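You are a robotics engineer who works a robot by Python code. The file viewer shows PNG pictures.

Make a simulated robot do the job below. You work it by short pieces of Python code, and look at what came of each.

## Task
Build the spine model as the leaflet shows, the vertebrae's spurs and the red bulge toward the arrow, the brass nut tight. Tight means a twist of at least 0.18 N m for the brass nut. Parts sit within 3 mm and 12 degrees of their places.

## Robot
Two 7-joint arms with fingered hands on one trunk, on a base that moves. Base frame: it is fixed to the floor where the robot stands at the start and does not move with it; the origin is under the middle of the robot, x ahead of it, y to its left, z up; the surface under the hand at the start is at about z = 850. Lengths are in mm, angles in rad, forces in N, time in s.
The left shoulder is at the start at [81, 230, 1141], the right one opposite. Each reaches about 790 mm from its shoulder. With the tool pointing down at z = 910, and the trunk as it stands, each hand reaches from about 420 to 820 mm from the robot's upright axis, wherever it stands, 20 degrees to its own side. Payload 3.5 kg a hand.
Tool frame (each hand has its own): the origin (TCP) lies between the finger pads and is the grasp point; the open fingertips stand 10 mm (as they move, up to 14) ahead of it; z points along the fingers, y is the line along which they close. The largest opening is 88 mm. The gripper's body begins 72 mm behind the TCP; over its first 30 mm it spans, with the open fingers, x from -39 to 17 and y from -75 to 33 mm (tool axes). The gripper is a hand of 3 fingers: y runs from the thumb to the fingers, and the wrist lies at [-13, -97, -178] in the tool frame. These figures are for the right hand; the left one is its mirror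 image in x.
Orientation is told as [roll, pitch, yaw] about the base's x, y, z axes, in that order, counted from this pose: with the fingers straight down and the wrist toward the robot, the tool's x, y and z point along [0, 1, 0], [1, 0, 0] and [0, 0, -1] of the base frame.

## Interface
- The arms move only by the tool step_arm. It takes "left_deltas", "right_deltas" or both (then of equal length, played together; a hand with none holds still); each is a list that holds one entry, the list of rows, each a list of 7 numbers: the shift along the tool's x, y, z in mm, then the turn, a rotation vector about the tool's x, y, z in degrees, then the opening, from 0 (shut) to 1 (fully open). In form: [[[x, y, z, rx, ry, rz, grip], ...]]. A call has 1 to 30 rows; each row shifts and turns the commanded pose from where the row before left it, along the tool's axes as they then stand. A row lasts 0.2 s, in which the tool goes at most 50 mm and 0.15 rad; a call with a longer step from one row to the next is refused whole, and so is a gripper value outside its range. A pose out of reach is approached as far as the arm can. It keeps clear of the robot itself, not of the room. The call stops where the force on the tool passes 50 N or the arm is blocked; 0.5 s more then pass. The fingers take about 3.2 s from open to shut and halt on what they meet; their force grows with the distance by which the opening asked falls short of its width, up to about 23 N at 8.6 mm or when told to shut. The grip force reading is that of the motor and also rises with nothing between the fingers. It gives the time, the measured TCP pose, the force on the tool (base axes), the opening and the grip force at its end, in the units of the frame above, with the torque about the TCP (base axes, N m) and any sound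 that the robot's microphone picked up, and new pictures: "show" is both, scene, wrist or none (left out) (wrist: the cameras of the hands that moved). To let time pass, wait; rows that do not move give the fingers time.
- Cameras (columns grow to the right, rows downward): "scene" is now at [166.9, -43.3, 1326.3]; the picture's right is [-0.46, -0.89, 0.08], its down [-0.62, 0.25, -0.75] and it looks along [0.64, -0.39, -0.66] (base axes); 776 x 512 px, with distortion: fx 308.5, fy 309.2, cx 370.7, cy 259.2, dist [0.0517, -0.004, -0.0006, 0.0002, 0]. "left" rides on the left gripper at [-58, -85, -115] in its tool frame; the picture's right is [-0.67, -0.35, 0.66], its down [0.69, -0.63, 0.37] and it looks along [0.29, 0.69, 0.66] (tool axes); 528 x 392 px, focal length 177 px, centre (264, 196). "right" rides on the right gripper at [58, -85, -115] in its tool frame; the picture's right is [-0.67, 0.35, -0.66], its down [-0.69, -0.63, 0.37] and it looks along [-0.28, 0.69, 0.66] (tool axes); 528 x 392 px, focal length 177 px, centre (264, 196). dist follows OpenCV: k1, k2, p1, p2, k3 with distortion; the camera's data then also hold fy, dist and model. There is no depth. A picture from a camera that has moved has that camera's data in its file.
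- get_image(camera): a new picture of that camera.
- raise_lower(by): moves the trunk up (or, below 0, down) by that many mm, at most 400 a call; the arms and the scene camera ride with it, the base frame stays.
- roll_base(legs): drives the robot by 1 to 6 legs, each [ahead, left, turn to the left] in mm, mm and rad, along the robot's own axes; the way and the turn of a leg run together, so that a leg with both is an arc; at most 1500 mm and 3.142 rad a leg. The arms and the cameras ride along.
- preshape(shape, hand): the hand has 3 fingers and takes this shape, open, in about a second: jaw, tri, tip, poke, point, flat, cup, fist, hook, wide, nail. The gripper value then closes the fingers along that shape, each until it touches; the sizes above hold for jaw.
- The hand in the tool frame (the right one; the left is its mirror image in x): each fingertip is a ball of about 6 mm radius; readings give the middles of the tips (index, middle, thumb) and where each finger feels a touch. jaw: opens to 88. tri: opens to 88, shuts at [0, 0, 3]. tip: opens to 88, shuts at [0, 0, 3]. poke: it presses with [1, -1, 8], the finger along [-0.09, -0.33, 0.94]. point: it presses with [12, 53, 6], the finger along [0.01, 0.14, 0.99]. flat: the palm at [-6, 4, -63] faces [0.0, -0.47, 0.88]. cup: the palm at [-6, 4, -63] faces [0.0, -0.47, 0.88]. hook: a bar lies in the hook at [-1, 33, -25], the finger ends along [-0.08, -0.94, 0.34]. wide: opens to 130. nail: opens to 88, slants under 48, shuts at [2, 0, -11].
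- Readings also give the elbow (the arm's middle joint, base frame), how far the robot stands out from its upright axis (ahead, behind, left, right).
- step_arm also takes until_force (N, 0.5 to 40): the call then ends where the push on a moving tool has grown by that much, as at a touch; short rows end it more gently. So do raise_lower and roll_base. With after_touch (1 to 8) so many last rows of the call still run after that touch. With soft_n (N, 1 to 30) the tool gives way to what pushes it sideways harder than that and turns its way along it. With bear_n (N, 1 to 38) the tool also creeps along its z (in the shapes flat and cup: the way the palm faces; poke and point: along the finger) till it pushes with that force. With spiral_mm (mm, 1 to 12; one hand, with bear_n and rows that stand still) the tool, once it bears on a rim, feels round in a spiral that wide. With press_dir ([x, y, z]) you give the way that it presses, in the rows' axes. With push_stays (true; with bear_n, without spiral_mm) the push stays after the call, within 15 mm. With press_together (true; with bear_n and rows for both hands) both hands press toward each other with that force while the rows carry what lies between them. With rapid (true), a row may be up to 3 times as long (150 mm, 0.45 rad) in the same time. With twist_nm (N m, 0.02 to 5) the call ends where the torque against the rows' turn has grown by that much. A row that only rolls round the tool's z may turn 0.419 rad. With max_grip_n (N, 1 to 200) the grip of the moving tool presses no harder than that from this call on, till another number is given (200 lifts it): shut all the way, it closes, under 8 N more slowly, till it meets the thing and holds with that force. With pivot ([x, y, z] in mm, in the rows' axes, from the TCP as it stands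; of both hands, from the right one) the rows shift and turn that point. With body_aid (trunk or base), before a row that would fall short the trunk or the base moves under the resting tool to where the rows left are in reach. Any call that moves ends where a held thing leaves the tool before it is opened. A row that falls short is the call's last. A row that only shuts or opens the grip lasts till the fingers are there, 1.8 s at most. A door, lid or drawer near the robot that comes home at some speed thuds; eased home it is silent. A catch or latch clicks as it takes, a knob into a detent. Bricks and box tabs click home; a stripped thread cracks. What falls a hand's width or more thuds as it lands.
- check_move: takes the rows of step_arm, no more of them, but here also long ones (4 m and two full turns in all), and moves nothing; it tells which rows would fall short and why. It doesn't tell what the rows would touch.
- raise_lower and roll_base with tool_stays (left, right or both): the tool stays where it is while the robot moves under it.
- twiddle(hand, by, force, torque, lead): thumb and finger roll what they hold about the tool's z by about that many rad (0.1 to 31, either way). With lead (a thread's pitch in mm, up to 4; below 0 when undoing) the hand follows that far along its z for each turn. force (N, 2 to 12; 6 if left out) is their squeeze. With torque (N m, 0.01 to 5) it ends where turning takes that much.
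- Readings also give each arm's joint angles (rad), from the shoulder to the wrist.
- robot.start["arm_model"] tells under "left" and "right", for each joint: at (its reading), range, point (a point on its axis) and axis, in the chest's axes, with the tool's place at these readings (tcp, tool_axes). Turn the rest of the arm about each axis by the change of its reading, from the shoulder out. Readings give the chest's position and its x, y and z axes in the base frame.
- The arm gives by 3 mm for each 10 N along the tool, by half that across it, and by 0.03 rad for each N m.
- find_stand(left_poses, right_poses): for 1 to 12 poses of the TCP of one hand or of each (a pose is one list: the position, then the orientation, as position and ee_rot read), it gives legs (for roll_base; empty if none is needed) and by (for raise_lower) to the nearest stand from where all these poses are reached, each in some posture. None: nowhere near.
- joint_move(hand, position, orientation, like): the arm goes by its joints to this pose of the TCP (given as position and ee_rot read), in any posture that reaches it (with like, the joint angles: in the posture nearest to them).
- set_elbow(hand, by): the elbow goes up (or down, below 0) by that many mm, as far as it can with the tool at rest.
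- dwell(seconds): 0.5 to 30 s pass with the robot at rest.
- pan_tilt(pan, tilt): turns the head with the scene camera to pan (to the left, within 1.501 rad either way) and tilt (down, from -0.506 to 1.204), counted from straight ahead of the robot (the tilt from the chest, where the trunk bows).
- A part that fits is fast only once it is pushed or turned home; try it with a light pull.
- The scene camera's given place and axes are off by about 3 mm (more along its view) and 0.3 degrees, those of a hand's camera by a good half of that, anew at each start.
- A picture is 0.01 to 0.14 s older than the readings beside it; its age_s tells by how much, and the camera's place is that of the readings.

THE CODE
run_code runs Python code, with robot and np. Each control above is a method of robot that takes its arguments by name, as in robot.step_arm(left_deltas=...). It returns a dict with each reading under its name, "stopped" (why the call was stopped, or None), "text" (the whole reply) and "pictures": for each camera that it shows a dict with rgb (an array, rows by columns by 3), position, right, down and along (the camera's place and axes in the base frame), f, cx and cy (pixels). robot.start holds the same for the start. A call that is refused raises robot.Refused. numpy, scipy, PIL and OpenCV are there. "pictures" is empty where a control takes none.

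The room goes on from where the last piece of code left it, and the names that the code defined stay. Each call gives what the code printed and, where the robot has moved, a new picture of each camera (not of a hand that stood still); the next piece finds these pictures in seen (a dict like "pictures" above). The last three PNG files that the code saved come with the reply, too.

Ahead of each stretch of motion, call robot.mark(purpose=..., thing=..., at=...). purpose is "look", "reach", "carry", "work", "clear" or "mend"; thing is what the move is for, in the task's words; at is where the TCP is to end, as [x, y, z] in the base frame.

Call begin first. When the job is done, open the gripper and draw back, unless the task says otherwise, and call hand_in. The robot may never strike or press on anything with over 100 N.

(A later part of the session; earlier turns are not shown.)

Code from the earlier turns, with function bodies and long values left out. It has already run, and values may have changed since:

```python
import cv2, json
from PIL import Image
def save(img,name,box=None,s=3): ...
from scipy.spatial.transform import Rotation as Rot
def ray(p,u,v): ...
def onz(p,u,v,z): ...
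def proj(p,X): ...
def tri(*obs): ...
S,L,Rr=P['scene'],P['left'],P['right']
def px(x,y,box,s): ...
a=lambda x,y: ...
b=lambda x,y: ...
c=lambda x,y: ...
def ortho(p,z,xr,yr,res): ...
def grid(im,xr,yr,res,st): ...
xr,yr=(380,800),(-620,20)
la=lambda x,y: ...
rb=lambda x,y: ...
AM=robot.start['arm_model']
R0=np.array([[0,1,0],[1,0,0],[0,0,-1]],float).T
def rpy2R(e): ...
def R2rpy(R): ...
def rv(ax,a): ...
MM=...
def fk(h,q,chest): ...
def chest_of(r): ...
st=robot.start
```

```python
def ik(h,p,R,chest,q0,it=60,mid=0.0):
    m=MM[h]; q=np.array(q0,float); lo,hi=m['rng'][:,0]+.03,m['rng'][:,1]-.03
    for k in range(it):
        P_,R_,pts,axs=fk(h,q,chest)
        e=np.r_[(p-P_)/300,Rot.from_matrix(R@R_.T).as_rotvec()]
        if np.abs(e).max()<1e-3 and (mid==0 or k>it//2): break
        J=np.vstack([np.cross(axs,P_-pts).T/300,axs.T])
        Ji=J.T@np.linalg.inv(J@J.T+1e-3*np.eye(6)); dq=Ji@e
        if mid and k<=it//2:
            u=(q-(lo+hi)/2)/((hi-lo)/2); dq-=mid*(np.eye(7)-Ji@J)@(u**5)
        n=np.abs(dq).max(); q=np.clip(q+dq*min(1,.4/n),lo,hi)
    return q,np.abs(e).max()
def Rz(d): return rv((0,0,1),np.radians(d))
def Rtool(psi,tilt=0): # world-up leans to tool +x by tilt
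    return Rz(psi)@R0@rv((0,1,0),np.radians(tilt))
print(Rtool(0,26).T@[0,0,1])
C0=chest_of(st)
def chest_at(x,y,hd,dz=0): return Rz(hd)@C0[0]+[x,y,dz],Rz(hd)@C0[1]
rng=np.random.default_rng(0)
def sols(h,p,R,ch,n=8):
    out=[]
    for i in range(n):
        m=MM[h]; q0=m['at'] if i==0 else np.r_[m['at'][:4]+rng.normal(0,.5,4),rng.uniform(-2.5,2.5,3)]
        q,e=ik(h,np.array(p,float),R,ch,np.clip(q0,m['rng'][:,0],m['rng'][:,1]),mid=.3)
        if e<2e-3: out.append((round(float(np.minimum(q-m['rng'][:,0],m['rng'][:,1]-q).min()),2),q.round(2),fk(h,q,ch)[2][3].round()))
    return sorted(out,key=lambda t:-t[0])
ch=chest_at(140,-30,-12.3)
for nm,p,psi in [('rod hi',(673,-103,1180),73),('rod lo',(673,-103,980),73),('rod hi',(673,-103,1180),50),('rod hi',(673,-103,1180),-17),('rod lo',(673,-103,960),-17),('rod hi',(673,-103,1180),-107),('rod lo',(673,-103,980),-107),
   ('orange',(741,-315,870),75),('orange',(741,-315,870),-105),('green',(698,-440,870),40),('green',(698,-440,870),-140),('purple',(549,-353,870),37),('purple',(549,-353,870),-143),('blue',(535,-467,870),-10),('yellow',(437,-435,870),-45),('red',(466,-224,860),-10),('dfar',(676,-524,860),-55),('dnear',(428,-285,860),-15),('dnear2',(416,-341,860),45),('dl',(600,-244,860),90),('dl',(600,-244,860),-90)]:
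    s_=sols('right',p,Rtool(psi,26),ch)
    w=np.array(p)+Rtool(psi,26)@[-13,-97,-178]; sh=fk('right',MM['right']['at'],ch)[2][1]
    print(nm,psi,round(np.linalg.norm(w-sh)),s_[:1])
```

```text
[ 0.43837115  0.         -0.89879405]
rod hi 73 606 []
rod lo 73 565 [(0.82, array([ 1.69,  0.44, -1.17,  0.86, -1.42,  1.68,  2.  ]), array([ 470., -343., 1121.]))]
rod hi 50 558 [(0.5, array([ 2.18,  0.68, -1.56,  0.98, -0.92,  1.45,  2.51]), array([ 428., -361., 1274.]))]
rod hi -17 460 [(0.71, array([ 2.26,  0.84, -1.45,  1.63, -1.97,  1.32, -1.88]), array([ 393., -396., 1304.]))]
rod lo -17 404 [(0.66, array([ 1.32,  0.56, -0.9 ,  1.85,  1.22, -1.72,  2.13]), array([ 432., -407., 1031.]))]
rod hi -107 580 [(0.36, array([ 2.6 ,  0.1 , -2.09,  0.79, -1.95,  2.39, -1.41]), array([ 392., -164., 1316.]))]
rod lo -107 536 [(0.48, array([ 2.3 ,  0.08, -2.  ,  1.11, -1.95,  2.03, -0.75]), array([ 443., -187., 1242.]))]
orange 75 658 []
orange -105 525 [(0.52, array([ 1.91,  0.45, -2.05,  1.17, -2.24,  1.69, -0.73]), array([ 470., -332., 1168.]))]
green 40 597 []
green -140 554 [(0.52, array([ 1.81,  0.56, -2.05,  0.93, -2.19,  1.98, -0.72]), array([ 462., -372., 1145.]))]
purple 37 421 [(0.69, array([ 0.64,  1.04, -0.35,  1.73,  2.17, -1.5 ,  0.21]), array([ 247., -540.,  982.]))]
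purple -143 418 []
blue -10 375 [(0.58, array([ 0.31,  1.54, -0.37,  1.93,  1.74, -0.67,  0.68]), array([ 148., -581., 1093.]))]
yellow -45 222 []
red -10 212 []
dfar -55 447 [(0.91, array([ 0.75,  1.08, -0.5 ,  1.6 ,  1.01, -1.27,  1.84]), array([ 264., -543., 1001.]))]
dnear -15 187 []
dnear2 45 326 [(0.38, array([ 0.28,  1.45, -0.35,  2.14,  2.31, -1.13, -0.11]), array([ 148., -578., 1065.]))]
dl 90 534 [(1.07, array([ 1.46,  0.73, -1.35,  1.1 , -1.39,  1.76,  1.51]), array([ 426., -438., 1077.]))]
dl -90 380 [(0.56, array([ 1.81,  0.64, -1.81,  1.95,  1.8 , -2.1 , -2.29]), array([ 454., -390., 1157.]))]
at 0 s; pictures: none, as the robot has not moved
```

```python
ROD=np.array([673,-103.]); ARW=-16.
parts=dict(orange=((741,-315),165,'v'),green=((698,-440),130,'v'),purple=((549,-353),125,'v'),blue=((535,-467),-103,'v'),yellow=((437,-435),-143,'v'),red=((466,-224),-103,'v'),
 dfar=((676,-524),125,'d'),dmid=((557,-418),75,'d'),dl=((600,-244),93,'d'),dn1=((428,-285),-15,'d'),dn2=((416,-341),45,'d'))
W=np.array([-13,-97,-178.])
def wr(p,psi,t): return np.array(p)+Rtool(psi,t)@W
res=[]
opts={}
for n,(xy,sp,k) in parts.items():
    o=[]
    for g in ((90,-90) if k=='v' else (0,180,90,-90)):
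        o.append((g,wr((*xy,865),sp+g,26),wr((*ROD,1180),ARW+g,26),wr((*ROD,965),ARW+g,26)))
    opts[n]=o
nT=np.array([.977,-.213]); sT=np.array([.213,.977])
for rel in range(-30,61,10):
    ext=max(230*np.cos(np.radians(rel))+120*abs(np.sin(np.radians(rel))),220*np.cos(np.radians(rel))+190*abs(np.sin(np.radians(rel))))
    for gap in (30,60,100,150):
        for s_ in range(-100,351,25):
          for dz in (0,50):
            xy=nT*(407-ext-gap)+sT*s_; sh=Rz(rel-12.3)@[81,-238,1114]+[*xy,dz]
            sc={}
            for n,o in opts.items():
                sc[n]=max((round(min(min(595-np.linalg.norm(w-sh),np.linalg.norm(w-sh)-270) for w in t[1:])),t[0]) for t in o)
            res.append((min(v[0] for v in sc.values()),rel,gap,s_,dz,xy.round(),sc))
res.sort(key=lambda t:-t[0])
for r in res[:6]: print(r)
print()
for r in [r for r in res if r[1]==0][:3]: print(r)
for r in [r for r in res if r[1]==10][:2]: print(r)
```

```text
(80, 50, 60, -25, 50, array([ 53., -37.]), {'orange': (94, 90), 'green': (94, 90), 'purple': (132, -90), 'blue': (125, -90), 'yellow': (132, -90), 'red': (80, -90), 'dfar': (82, 90), 'dmid': (110, -90), 'dl': (94, 90), 'dn1': (81, 90), 'dn2': (92, 90)})
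(74, 30, 30, 25, 50, array([95.,  5.]), {'orange': (77, 90), 'green': (77, 90), 'purple': (136, -90), 'blue': (118, -90), 'yellow': (136, -90), 'red': (98, -90), 'dfar': (74, 90), 'dmid': (103, -90), 'dl': (77, 90), 'dn1': (77, 90), 'dn2': (77, 90)})
(74, 50, 60, 0, 50, array([ 59., -13.]), {'orange': (96, 90), 'green': (96, 90), 'purple': (116, -90), 'blue': (116, -90), 'yellow': (116, -90), 'red': (74, -90), 'dfar': (75, 90), 'dmid': (116, -90), 'dl': (96, 90), 'dn1': (94, 90), 'dn2': (96, 90)})
(74, 60, 100, -100, 50, array([  10., -105.]), {'orange': (75, 90), 'green': (75, 90), 'purple': (130, -90), 'blue': (119, -90), 'yellow': (130, -90), 'red': (102, -90), 'dfar': (74, 90), 'dmid': (99, -90), 'dl': (75, 90), 'dn1': (75, 90), 'dn2': (75, 90)})
(71, 30, 30, 0, 50, array([ 89., -19.]), {'orange': (73, 90), 'green': (73, 90), 'purple': (120, -90), 'blue': (120, -90), 'yellow': (120, -90), 'red': (107, -90), 'dfar': (73, 90), 'dmid': (88, -90), 'dl': (73, 90), 'dn1': (71, 90), 'dn2': (73, 90)})
(71, 40, 30, 25, 50, array([90.,  6.]), {'orange': (101, 90), 'green': (101, 90), 'purple': (120, -90), 'blue': (120, -90), 'yellow': (120, -90), 'red': (71, -90), 'dfar': (86, 90), 'dmid': (113, -90), 'dl': (101, 90), 'dn1': (81, 90), 'dn2': (89, 90)})

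(24, 0, 30, 75, 50, array([160.,  42.]), {'orange': (24, 90), 'green': (24, 90), 'purple': (85, -90), 'blue': (74, -90), 'yellow': (85, -90), 'red': (85, -90), 'dfar': (24, 90), 'dmid': (85, -90), 'dl': (85, -90), 'dn1': (24, 90), 'dn2': (102, 0)})
(24, 0, 30, 100, 50, array([165.,  66.]), {'orange': (28, 90), 'green': (28, 90), 'purple': (100, -90), 'blue': (69, -90), 'yellow': (100, -90), 'red': (100, -90), 'dfar': (24, 90), 'dmid': (100, -90), 'dl': (100, -90), 'dn1': (28, 90), 'dn2': (95, 0)})
(19, 0, 30, 50, 50, array([154.,  18.]), {'orange': (19, 90), 'green': (19, 90), 'purple': (70, -90), 'blue': (70, -90), 'yellow': (70, -90), 'red': (70, -90), 'dfar': (19, 90), 'dmid': (70, -90), 'dl': (70, -90), 'dn1': (19, 90), 'dn2': (92, 0)})
(44, 10, 30, 75, 50, array([140.,  46.]), {'orange': (47, 90), 'green': (47, 90), 'purple': (111, -90), 'blue': (90, -90), 'yellow': (111, -90), 'red': (111, -90), 'dfar': (44, 90), 'dmid': (111, -90), 'dl': (90, -90), 'dn1': (47, 90), 'dn2': (78, 0)})
(42, 10, 30, 50, 50, array([135.,  22.]), {'orange': (42, 90), 'green': (42, 90), 'purple': (95, -90), 'blue': (94, -90), 'yellow': (95, -90), 'red': (95, -90), 'dfar': (42, 90), 'dmid': (95, -90), 'dl': (85, -90), 'dn1': (42, 90), 'dn2': (86, 0)})
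at 0 s; pictures: none, as the robot has not moved
```

```python
from scipy.optimize import minimize
from scipy.ndimage import distance_transform_edt, map_coordinates
def toolpose(r,h): return np.array(r[h+'_position'],float),rpy2R(r[h+'_ee_rot'])
CAM={}
for h in ('left','right'):
    p,R=toolpose(st,h); c_=st['pictures'][h]
    CAM[h]=dict(p=R.T@(c_['position']-p),R=R.T@np.stack([c_['right'],c_['down'],c_['along']],1))
def camof(h,p,R):
    M=R@CAM[h]['R']; return dict(position=p+R@CAM[h]['p'],right=M[:,0],down=M[:,1],along=M[:,2],f=177.1,cx=264,cy=196)
mask=np.ones((392+800,528+800),np.uint8)*0; mask[400:792,400:928]=1
cv2.fillPoly(mask,[np.array([(0,175),(110,200),(210,160),(265,190),(265,205),(240,215),(270,255),(315,290),(305,305),(240,275),(200,255),(160,310),(100,392),(0,392)])+400],0)
sd=distance_transform_edt(mask)-distance_transform_edt(1-mask)
T0=np.array([820,-120,1110.]); eu=np.array([.183,.983,0]); ev=np.array([.487*.983,-.487*.183,-.873]); en=np.cross(ev,eu); en*=np.sign(en[2])
G=np.array([T0+eu*u+ev*v for u in (10,120,225,330,440) for v in (10,150,290)])
def leafdist(X):
    d=X-T0; u=np.clip(d@eu,0,450); v=np.clip(d@ev,0,300); return np.linalg.norm(d-u*eu-v*ev)
def ev_(q,ch,verbose=False):
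    p,R,pts,_=fk('left',q,ch); cm=camof('left',p,R)
    zz=(G-cm['position'])@cm['along']
    if zz.min()<20: return 50-zz.min()/10
    uv=proj(cm,G); J=np.stack([proj(cm,G+eu)-uv,proj(cm,G+ev)-uv],-1); sv=np.linalg.svd(J)[1][:,1]
    front=(cm['position']-T0)@en
    vis=map_coordinates(sd,[uv[:,1]+400,uv[:,0]+400],order=1,mode='nearest')
    hp=[p+R@np.array(x) for x in [(0,55,8),(0,-55,8),(0,40,-70),(-58,-85,-115)]]
    cl=min(min(leafdist(x) for x in hp)-75,min(leafdist(pts[3]+(pts[5]-pts[3])*t) for t in np.linspace(0,1,6))-120)
    m=MM['left']; jm=np.minimum(q-m['rng'][:,0],m['rng'][:,1]-q)
    cost=-np.mean(np.log(sv+1e-3))-.5*np.log(sv.min()+1e-3)+np.sum(np.maximum(0,8-vis))*.02+max(0,-cl)*.05+max(0,50-front)*.1+np.sum(np.maximum(0,.35-jm))*8+.03*np.sum((q-m['at'])**2)
    if verbose: print('cost',round(cost,2),'res',sv.min().round(2),sv.mean().round(2),'vis',vis.min().round(),'cl',round(cl),'cam',cm['position'].round(),'tcp',p.round(),R2rpy(R).round(2),'q',q.round(2))
    return cost
best={}
for rel,s_,dd in ((0,30,262),(-25,80,305),(-45,130,315)):
    xy=nT*(407-dd)+sT*s_; ch=chest_at(*xy,rel-12.3); out=[]
    for i in range(10):
        q0=np.r_[1.9+rng.normal(0,.2),.5-np.radians(rel)*.7,-1.5+rng.normal(0,.4),.5,rng.uniform(-2.4,2.4),rng.uniform(.3,2.4),rng.uniform(-2.6,2.6)]
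        o=minimize(ev_,q0,args=(ch,),method='Nelder-Mead',options=dict(maxfev=700,adaptive=True,initial_simplex=np.vstack([q0,q0+.4*np.eye(7)]))); out.append((o.fun,o.x))
    out.sort(key=lambda t:t[0]); print(rel,xy.round())
    for f_,q in out[:3]: ev_(q,ch,True)
    best[rel]=out
```

```text
0 [148.  -2.]
cost 3.06 res 0.07 0.25 vis 8.0 cl 30 cam [ 821.  -35. 1333.] tcp [ 928.   -4. 1227.] [-0.35 -0.22  0.15] q [ 2.09  0.65 -1.32  0.56 -2.14  1.29 -2.63]
cost 3.42 res 0.06 0.18 vis 8.0 cl 2 cam [ 867.  184. 1353.] tcp [ 827.   91. 1238.] [-1.15  1.2   0.24] q [ 2.27  1.03 -2.2   0.69 -0.59  1.75 -2.25]
cost 3.49 res 0.09 0.2 vis 8.0 cl 0 cam [ 871.   82. 1368.] tcp [ 847.   93. 1216.] [-0.28  0.52  1.59] q [ 2.16  0.3   1.28  0.39  0.86  2.5  -2.44]
-25 [117.  56.]
cost 2.46 res 0.14 0.26 vis 8.0 cl 0 cam [ 873.   49. 1339.] tcp [ 794.   34. 1208.] [0.17 0.89 1.41] q [ 2.27  1.26 -1.88  0.74 -1.86  2.51 -2.19]
cost 2.49 res 0.14 0.27 vis 8.0 cl 16 cam [ 868.   97. 1324.] tcp [ 806.   81. 1185.] [0.03 0.51 2.12] q [ 2.42  1.26 -2.15  0.95 -1.99  2.51 -1.36]
cost 2.78 res 0.09 0.26 vis 8.0 cl 72 cam [ 849.   73. 1382.] tcp [ 946.   73. 1264.] [-0.6  -0.09  0.17] q [ 1.99  1.41 -1.26  0.84 -2.03  1.39 -2.65]
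-45 [118. 107.]
cost 2.58 res 0.13 0.26 vis 8.0 cl 0 cam [ 924.   57. 1367.] tcp [ 879.   11. 1228.] [-0.09  0.93  1.6 ] q [ 2.11  1.61 -1.38  0.77 -2.39  2.47 -1.75]
cost 3.35 res 0.1 0.25 vis 8.0 cl 121 cam [ 878.   41. 1430.] tcp [ 993.   37. 1329.] [-1.49  1.25  1.85] q [ 1.98  0.92  0.53  0.39  1.51  1.8  -0.42]
cost 4.4 res 0.06 0.18 vis 1.0 cl 28 cam [ 869.  247. 1343.] tcp [ 944.  201. 1218.] [-0.71  0.01 -0.2 ] q [ 2.59  1.87 -2.04  0.38 -1.57  1.74  2.65]
at 0 s; pictures: none, as the robot has not moved
```

```python
from scipy.optimize import least_squares
import time
def rs(q,ch,verbose=False):
    p,R,pts,_=fk('left',q,ch); cm=camof('left',p,R)
    D=G-cm['position']; zz=np.maximum(D@cm['along'],25)
    x=D@cm['right']/zz; y=D@cm['down']/zz
    J=np.stack([np.stack([(e@cm['right']-x*(e@cm['along']))/zz,(e@cm['down']-y*(e@cm['along']))/zz],-1) for e in (eu,ev)],-1)*177
    sv=np.minimum(np.linalg.svd(J)[1][:,1],.6)
    uv=np.stack([264+177*x,196+177*y],-1)
    vis=map_coordinates(sd,[uv[:,1]+400,uv[:,0]+400],order=1,mode='nearest')
    front=(cm['position']-T0)@en
    hp=[p+R@np.array(x) for x in [(0,55,8),(0,-55,8),(0,40,-70),(-58,-85,-115)]]
    cl=np.array([leafdist(x)-60 for x in hp]+[leafdist(pts[3]+(pts[5]-pts[3])*t)-115 for t in np.linspace(0,1,6)])
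    m=MM['left']; jm=np.minimum(q-m['rng'][:,0],m['rng'][:,1]-q)
    ca=D@cm['along']/np.linalg.norm(D,axis=1)
    r=np.r_[.1/(sv+.03),np.maximum(0,8-vis)*.02,np.maximum(0,-cl)*.05,max(0,50-front)*.1,np.maximum(0,.3-jm)*8,.08*(q-m['at']),np.maximum(0,.55-ca)*10]
    if verbose: print('cost',round(r@r,2),'res',sv.min().round(2),sv.mean().round(2),'vis',vis.min().round(),'cl',round(cl.min()),'cam',cm['position'].round(),'tcp',p.round(),R2rpy(R).round(2),'q',q.round(2))
    return r
t=time.time()
for rel,s_,dd in ((0,60,262),(-25,100,300),(-45,150,310)):
    xy=nT*(407-dd)+sT*s_; ch=chest_at(*xy,rel-12.3); out=[]
    for i in range(22):
        q0=np.r_[1.9+rng.normal(0,.2),.7-np.radians(rel)*.9,-1.5+rng.normal(0,.4),.5,rng.uniform(-2.4,2.4),rng.uniform(.3,2.4),rng.uniform(-2.6,2.6)]
        if i<3: q0=best[rel][i][1]
        o=least_squares(rs,q0,args=(ch,),max_nfev=60,diff_step=1e-3); out.append((o.cost,o.x))
    out.sort(key=lambda t:t[0]); print(rel,xy.round(),time.time()-t)
    for f_,q in out[:5]: rs(q,ch,True)
    best[rel]=out
```

```text
0 [154.  28.] 2.473828077316284
cost 1.93 res 0.16 0.35 vis -3.0 cl 0 cam [ 896.  119. 1257.] tcp [ 815.  108. 1127.] [0.22 0.78 1.59] q [ 2.14  0.65 -2.25  0.33 -1.41  2.43 -2.35]
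cost 2.06 res 0.16 0.34 vis -5.0 cl 0 cam [ 891.  108. 1275.] tcp [ 815.   99. 1141.] [0.17 0.66 1.74] q [ 2.13  0.66 -1.81  0.38 -1.97  2.54 -2.12]
cost 2.24 res 0.15 0.34 vis -5.0 cl -2 cam [ 887.   88. 1272.] tcp [ 814.   86. 1137.] [0.14 0.62 1.7 ] q [ 2.2   0.28  2.19  0.4   0.1   2.57 -2.54]
cost 3.4 res 0.11 0.31 vis -7.0 cl 0 cam [ 932.  127. 1273.] tcp [ 927.   80. 1127.] [-0.63  0.87  1.  ] q [ 1.96  0.69 -1.5   0.33  2.53 -1.63  2.22]
cost 4.16 res 0.09 0.23 vis 1.0 cl -4 cam [ 894.  100. 1349.] tcp [ 862.   36. 1214.] [-0.44  1.07  1.15] q [ 2.23  0.65 -2.27  0.33 -0.83  1.87 -1.93]
-25 [126.  75.] 5.2603232860565186
cost 1.15 res 0.23 0.41 vis 1.0 cl -2 cam [ 913.  103. 1268.] tcp [ 820.   99. 1146.] [0.34 0.62 1.78] q [ 2.27  1.2  -2.26  0.69 -1.78  2.57 -2.12]
cost 1.26 res 0.22 0.41 vis 1.0 cl -5 cam [ 922.  135. 1255.] tcp [ 828.  121. 1134.] [0.36 0.73 1.78] q [ 2.15  1.31 -2.02  0.71 -1.88  2.55 -2.16]
cost 1.28 res 0.21 0.4 vis 1.0 cl -5 cam [ 909.   78. 1255.] tcp [ 817.   82. 1133.] [0.34 0.67 1.65] q [ 2.16  1.22 -2.01  0.73 -1.93  2.57 -2.18]
cost 1.3 res 0.21 0.41 vis 1.0 cl -5 cam [ 913.   95. 1255.] tcp [ 820.   94. 1132.] [0.34 0.7  1.66] q [ 2.13  1.27 -1.93  0.74 -1.96  2.57 -2.18]
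cost 1.93 res 0.14 0.36 vis -7.0 cl -2 cam [ 977.  129. 1263.] tcp [ 944.   81. 1122.] [-0.27  0.95  1.4 ] q [ 2.02  1.11 -2.27  0.33 -1.08  1.82 -1.91]
-45 [127. 126.] 7.631527423858643
cost 1.68 res 0.17 0.36 vis 2.0 cl -3 cam [ 964.   35. 1319.] tcp [ 899.   -6. 1186.] [0.08 0.94 1.59] q [ 2.04  1.37 -1.52  0.33 -2.24  2.49 -2.09]
cost 1.68 res 0.17 0.36 vis 3.0 cl -3 cam [ 964.   30. 1317.] tcp [ 898.   -9. 1184.] [0.07 0.94 1.57] q [ 1.98  1.36 -1.3   0.33 -2.45  2.54 -2.14]
cost 1.89 res 0.15 0.36 vis -5.0 cl -3 cam [ 986.  135. 1260.] tcp [ 947.   85. 1120.] [-0.22  0.97  1.42] q [-0.85  2.27  0.48  0.49 -1.03  1.8  -1.87]
cost 2.09 res 0.13 0.36 vis -11.0 cl -3 cam [ 965.  -96. 1208.] tcp [ 950.  -67. 1058.] [-0.36  0.39  1.62] q [ 1.9   1.01 -2.19  0.31 -1.8   1.93 -1.38]
cost 2.34 res 0.12 0.33 vis -9.0 cl -3 cam [ 950. -118. 1235.] tcp [ 925. -104. 1085.] [-0.26  0.52  1.46] q [ 1.87  1.05 -1.52  0.33 -2.33  2.09 -1.61]
at 0 s; pictures: none, as the robot has not moved
```

```python
def leg_to(r,x,y,hd):
    x0,y0,h0=r['robot x, y, heading']; th=np.radians(hd)-h0
    d=rv((0,0,1),-h0-th/2)@[x-x0,y-y0,0]; k=1 if abs(th)<1e-4 else (th/2)/np.sin(th/2)
    return [float(d[0]*k),float(d[1]*k),float(th)]
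def show(r,h=None):
    for k,v in r.items():
        if k in('pictures','text','arm_model'): continue
        if h and k.startswith('left' if h=='right' else 'right'): continue
        print(k,v)
robot.mark(purpose='look',thing='leaflet',at=[820,100,1160])
cur=robot.roll_base(legs=[leg_to(st,127,64,-32)])
show(cur)
S1=cur['pictures']['scene']
```

```text
stopped None
time_s 1.8
left_position [521.4, -237.2, 1211.9]
left_ee_rot [0.003, 0.003, -0.554]
left_ft_force [-0.6, -0.5, 0.0]
left_ft_torque [-0.01, 0.01, -0.02]
left_grip_width 87.7
left_grip_force 0.0
left_shape jaw
left_fingertips [[-4.7, 49.3, 2.4], [8.9, 49.8, 2.9], [0.0, -49.4, 0.7]]
left_joint angles [2.524, 0.651, -1.567, 1.436, -1.92, 1.738, -2.37]
left_elbow [497.8, 107.5, 1356.9]
right_position [239.0, -449.3, 1198.5]
right_ee_rot [0.002, 0.001, -0.557]
right_ft_force [0.1, 0.3, 0.3]
right_ft_torque [0.02, 0.02, -0.01]
right_grip_width 87.9
right_grip_force 0.1
right_shape jaw
right_fingertips [[4.6, 48.9, 1.9], [-8.8, 49.8, 2.6], [-0.9, -50.2, 1.9]]
right_joint angles [0.962, 2.543, -0.426, 2.046, 2.681, -1.237, 0.604]
right_elbow [-113.7, -294.3, 1322.3]
trunk travel left (down, up) [-194.0, 261.0]
robot x, y, heading [126.6, 63.4, -0.555]
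stands out [559.0, 258.0, 303.0, 506.0]
chest position [150.8, 48.6, 1114.2]
chest axes [[0.8349, -0.5189, -0.1835], [0.5279, 0.8493, 0.0003], [0.1557, -0.0971, 0.983]]
head pan, tilt [-0.482, 0.562]
at 2 s; pictures: scene, right, left
```

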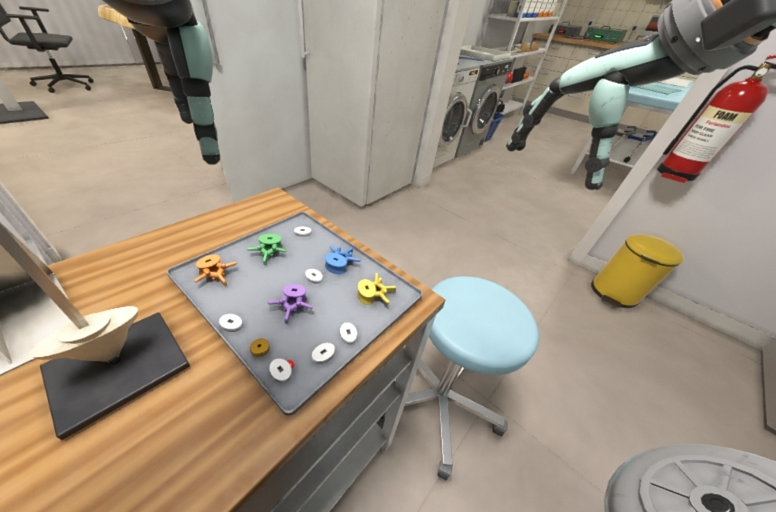

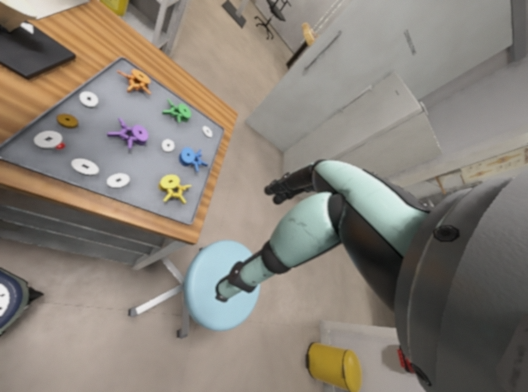

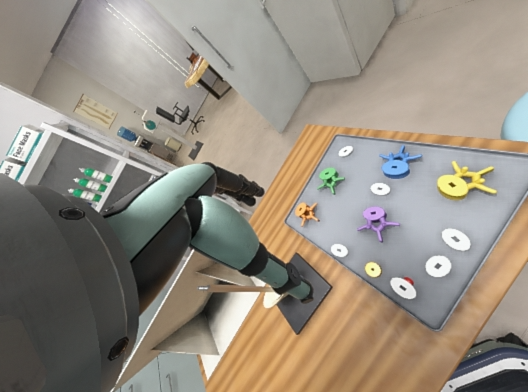

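```python
from scipy.interpolate import PchipInterpolator, CubicSpline
from scipy.spatial.transform import RotationSpline, Slerp
PICS=[('scene',S),('left',L),('right',Rr)]+list(seen.items())
L1,R1=seen['left'],seen['right']
def path(start,wps,v=40,w=.135,n=None,ease=2):
    P_=np.array([start[0]]+[np.array(x[0],float) for x in wps]); Rs=Rot.from_matrix([start[1]]+[x[1] for x in wps])
    seg=np.maximum(np.maximum(np.linalg.norm(np.diff(P_,axis=0),axis=1)/v,(Rs[1:]*Rs[:-1].inv()).magnitude()/w),1e-3)
    t=np.r_[0,np.cumsum(seg)]; fp=PchipInterpolator(t,P_); fr=Slerp(t,Rs)
    tt=np.linspace(0,t[-1],600); pp=fp(tt); rr=fr(tt)
    c_=np.r_[0,np.cumsum(np.maximum(np.linalg.norm(np.diff(pp,axis=0),axis=1)/v,(rr[1:]*rr[:-1].inv()).magnitude()/w)+1e-9)]
    k=1
    while True:
        i=np.arange(k); sp=np.minimum(1,np.minimum(i+1,k-i)/(ease+1)) if ease else np.ones(k)
        if (n and k==n) or (not n and sp.sum()>=c_[-1]): break
        k+=1
    u=np.cumsum(sp)/sp.sum()*c_[-1]; ts=np.clip(np.interp(u,c_,tt),0,t[-1])
    return [(fp(x),fr(x).as_matrix()) for x in ts]
def rows_of(start,poses,grip):
    p,R=start; out=[]; g=np.broadcast_to(grip,len(poses))
    for (p2,R2),gi in zip(poses,g):
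        out.append([float(x) for x in (*(R.T@(p2-p)),*np.degrees(Rot.from_matrix(R.T@R2).as_rotvec()),gi)]); p,R=p2,R2
    return out
ch=chest_of(cur)
o=least_squares(rs,best[-25][0][1],args=(ch,),max_nfev=100,diff_step=1e-3); rs(o.x,ch,True)
pL,RL,pts,_=fk('left',o.x,ch); print(pts.round())
s0=toolpose(cur,'left')
Rm=Slerp([0,1],Rot.from_matrix([s0[1],RL]))
goal=(pL+[-4,0,10],RL)
ps=path(s0,[((600,-10,1235),Rm(.45).as_matrix()),((720,95,1185),Rm(.85).as_matrix()),goal])
rw=rows_of(s0,ps,1.); print(len(rw))
print(robot.check_move(left_deltas=[rw])['text'])
for p,R in ps:
    hp=[p+R@np.array(x) for x in [(0,55,8),(0,-55,8),(0,40,-70),(-58,-85,-115)]]
    print(p.round(),round(min(leafdist(x) for x in hp)),round(min(np.linalg.norm(x-[*ROD,min(x[2],1152)]) for x in hp)))
```

```text
cost 1.25 res 0.22 0.4 vis 1.0 cl -1 cam [ 913.  121. 1267.] tcp [ 821.  112. 1144.] [0.33 0.67 1.79] q [ 2.22  1.1  -2.22  0.6  -1.73  2.56 -2.17]
[[ 274.  178. 1108.]
 [ 323.  216. 1135.]
 [ 400.  227. 1180.]
 [ 591.  231. 1274.]
 [ 680.  220. 1307.]
 [ 859.  152. 1340.]
 [ 845.  149. 1286.]]
20
every row is in reach
left fingertips at the last pose, as now bent (base frame): [[812.0, 148.0, 1123.0], [798.0, 148.0, 1125.0], [824.0, 73.0, 1187.0]]
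[ 523. -225. 1215.] 298 189
[ 528. -202. 1219.] 282 166
[ 536. -169. 1225.] 263 134
[ 545. -137. 1229.] 248 108
[ 554. -108. 1232.] 237 91
[ 565.  -80. 1233.] 232 87
[ 576.  -54. 1234.] 228 94
[ 587.  -31. 1235.] 223 109
[ 600.  -10. 1235.] 219 126
[ 612.    8. 1233.] 213 145
[ 626.   26. 1229.] 206 163
[ 640.   43. 1223.] 197 159
[ 656.   59. 1214.] 187 156
[ 674.   72. 1205.] 175 155
[ 694.   84. 1196.] 162 157
[ 716.   94. 1186.] 146 164
[ 745.  101. 1176.] 123 178
[ 781.  107. 1165.] 93 200
[ 805.  110. 1158.] 73 218
[ 817.  112. 1154.] 63 228
at 2 s; pictures: scene
```

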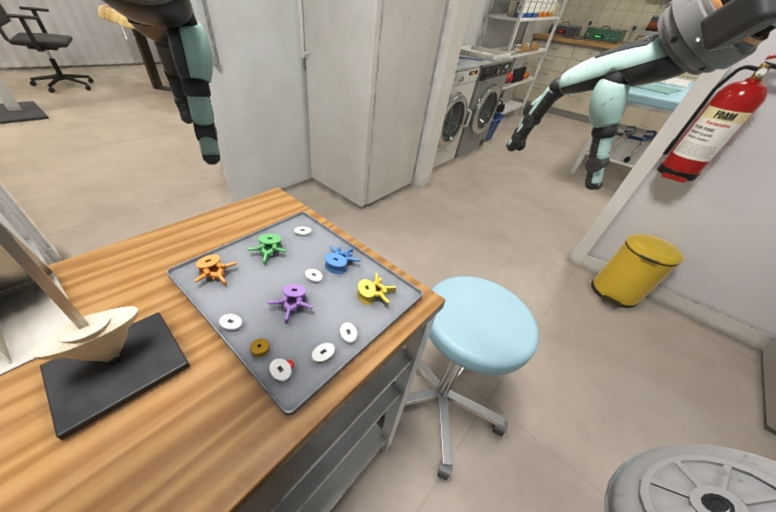

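```python
robot.mark(purpose='look',thing='leaflet',at=[float(x) for x in goal[0].round()])
cur=robot.step_arm(left_deltas=[rw],show='wrist')
show(cur,'left')
def rect_leaf(p,u0=-60,u1=520,v0=-30,v1=340,res=.45):
    U,V=np.meshgrid(np.arange(u0,u1,res),np.arange(v0,v1,res))
    X=T0+U.reshape(-1,1)*eu+V.reshape(-1,1)*ev
    m=proj(p,X).reshape(*U.shape,2).astype(np.float32)
    return cv2.remap(p['rgb'],m[...,0],m[...,1],cv2.INTER_CUBIC)
def avg(cam,n=6):
    ps_=[robot.get_image(camera=cam)['pictures'][cam] for i in range(n)]
    p=dict(ps_[-1]); p['rgb']=np.mean([x['rgb'] for x in ps_],0).round().astype(np.uint8); return p
L2=avg('left')
Image.fromarray(rect_leaf(L2)).save('a.png'); save(L2['rgb'],'b.png',None,3)
```

```text
stopped None
time_s 6.7
left_position [816.5, 110.9, 1155.3]
left_ee_rot [0.326, 0.671, 1.785]
left_ft_force [-0.2, 0.8, 0.0]
left_ft_torque [0.01, 0.02, 0.01]
left_grip_width 87.7
left_grip_force 0.1
left_shape jaw
left_fingertips [[-4.7, 49.3, 2.4], [8.9, 49.8, 2.9], [0.0, -49.4, 0.7]]
left_joint angles [2.234, 1.121, -2.166, 0.618, -1.826, 2.613, -2.204]
left_elbow [582.6, 233.8, 1279.2]
left joints allow a turn about the tool's z of [1.92, 0.0]
trunk travel left (down, up) [-194.0, 261.0]
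robot x, y, heading [126.6, 63.4, -0.555]
stands out [662.0, 258.0, 511.0, 505.0]
chest position [149.9, 49.2, 1114.3]
chest axes [[0.8352, -0.519, -0.1821], [0.5278, 0.8493, 0.0], [0.1546, -0.0961, 0.9833]]
head pan, tilt [-0.482, 0.562]
at 7 s; pictures: scene, left, a.png, b.png
```

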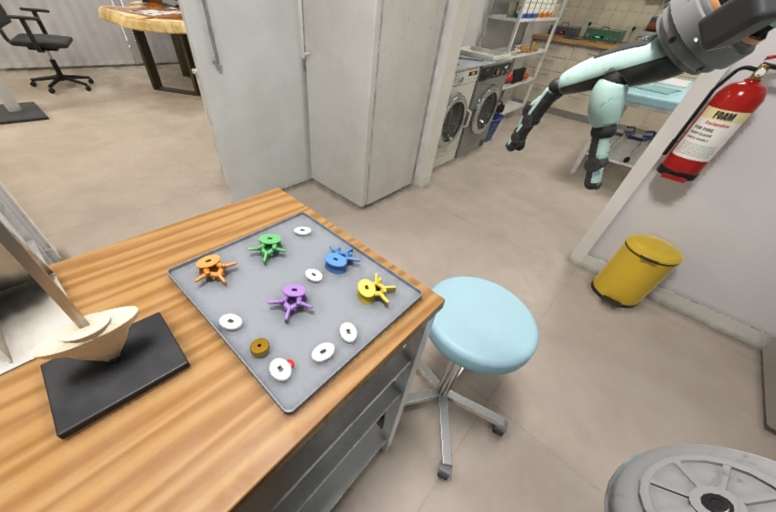

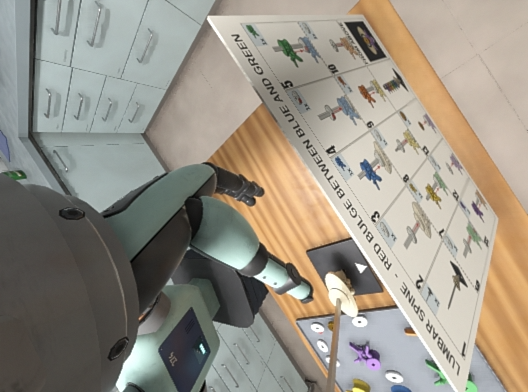

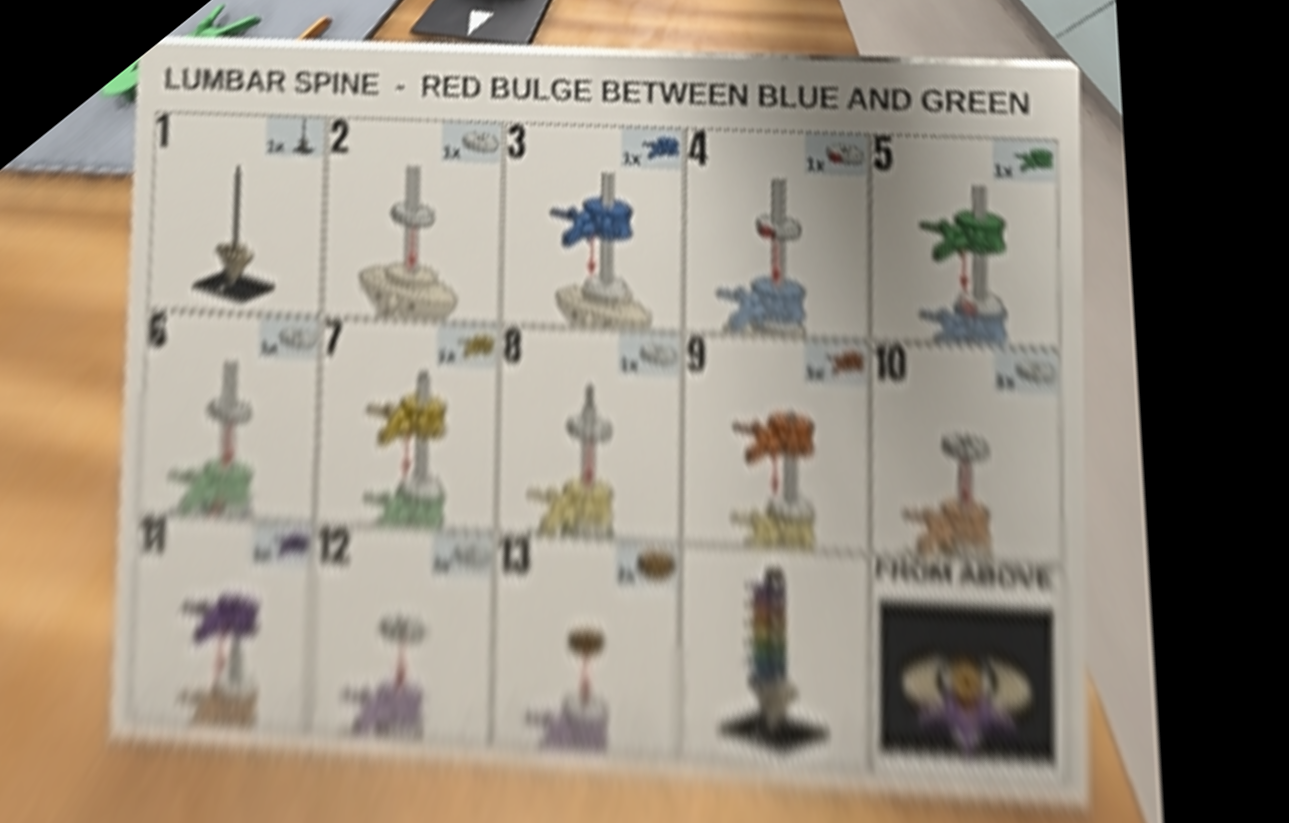

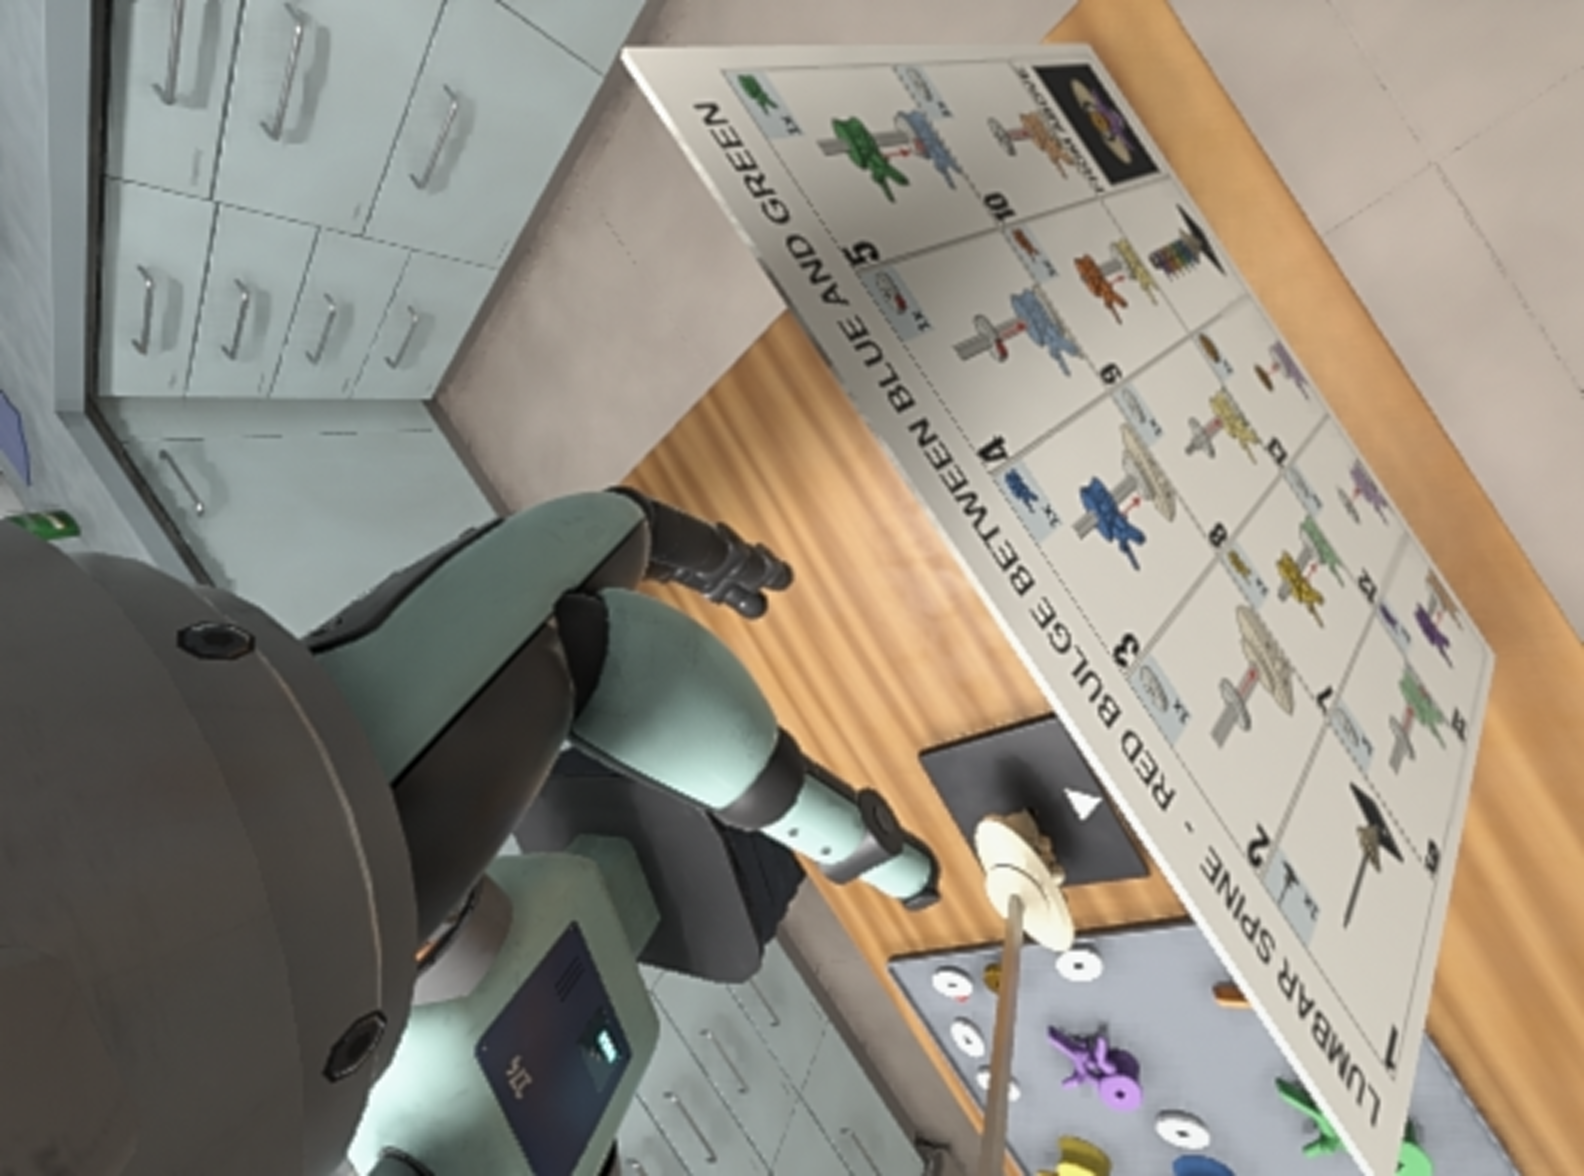

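```python
S1=avg('scene',8)
def orth(p,z,c,half,res,st=None):
    xr=(c[0]-half,c[0]+half); yr=(c[1]-half,c[1]+half); im=ortho(p,z,xr,yr,res)
    return grid(im,xr,yr,res,st) if st else im
Image.fromarray(np.hstack([orth(p,862,(675,-100),110,.5,50) for p in (L2,S1,L)])).save('a.png')
xr,yr=(380,800),(-600,-180)
Image.fromarray(grid(ortho(S1,878,xr,yr,.4),xr,yr,.4,100)).save('b.png')
save(S1['rgb'],'c.png',(180,215,420,400),6)
```

```text
at 7 s; pictures: a.png, b.png, c.png
```

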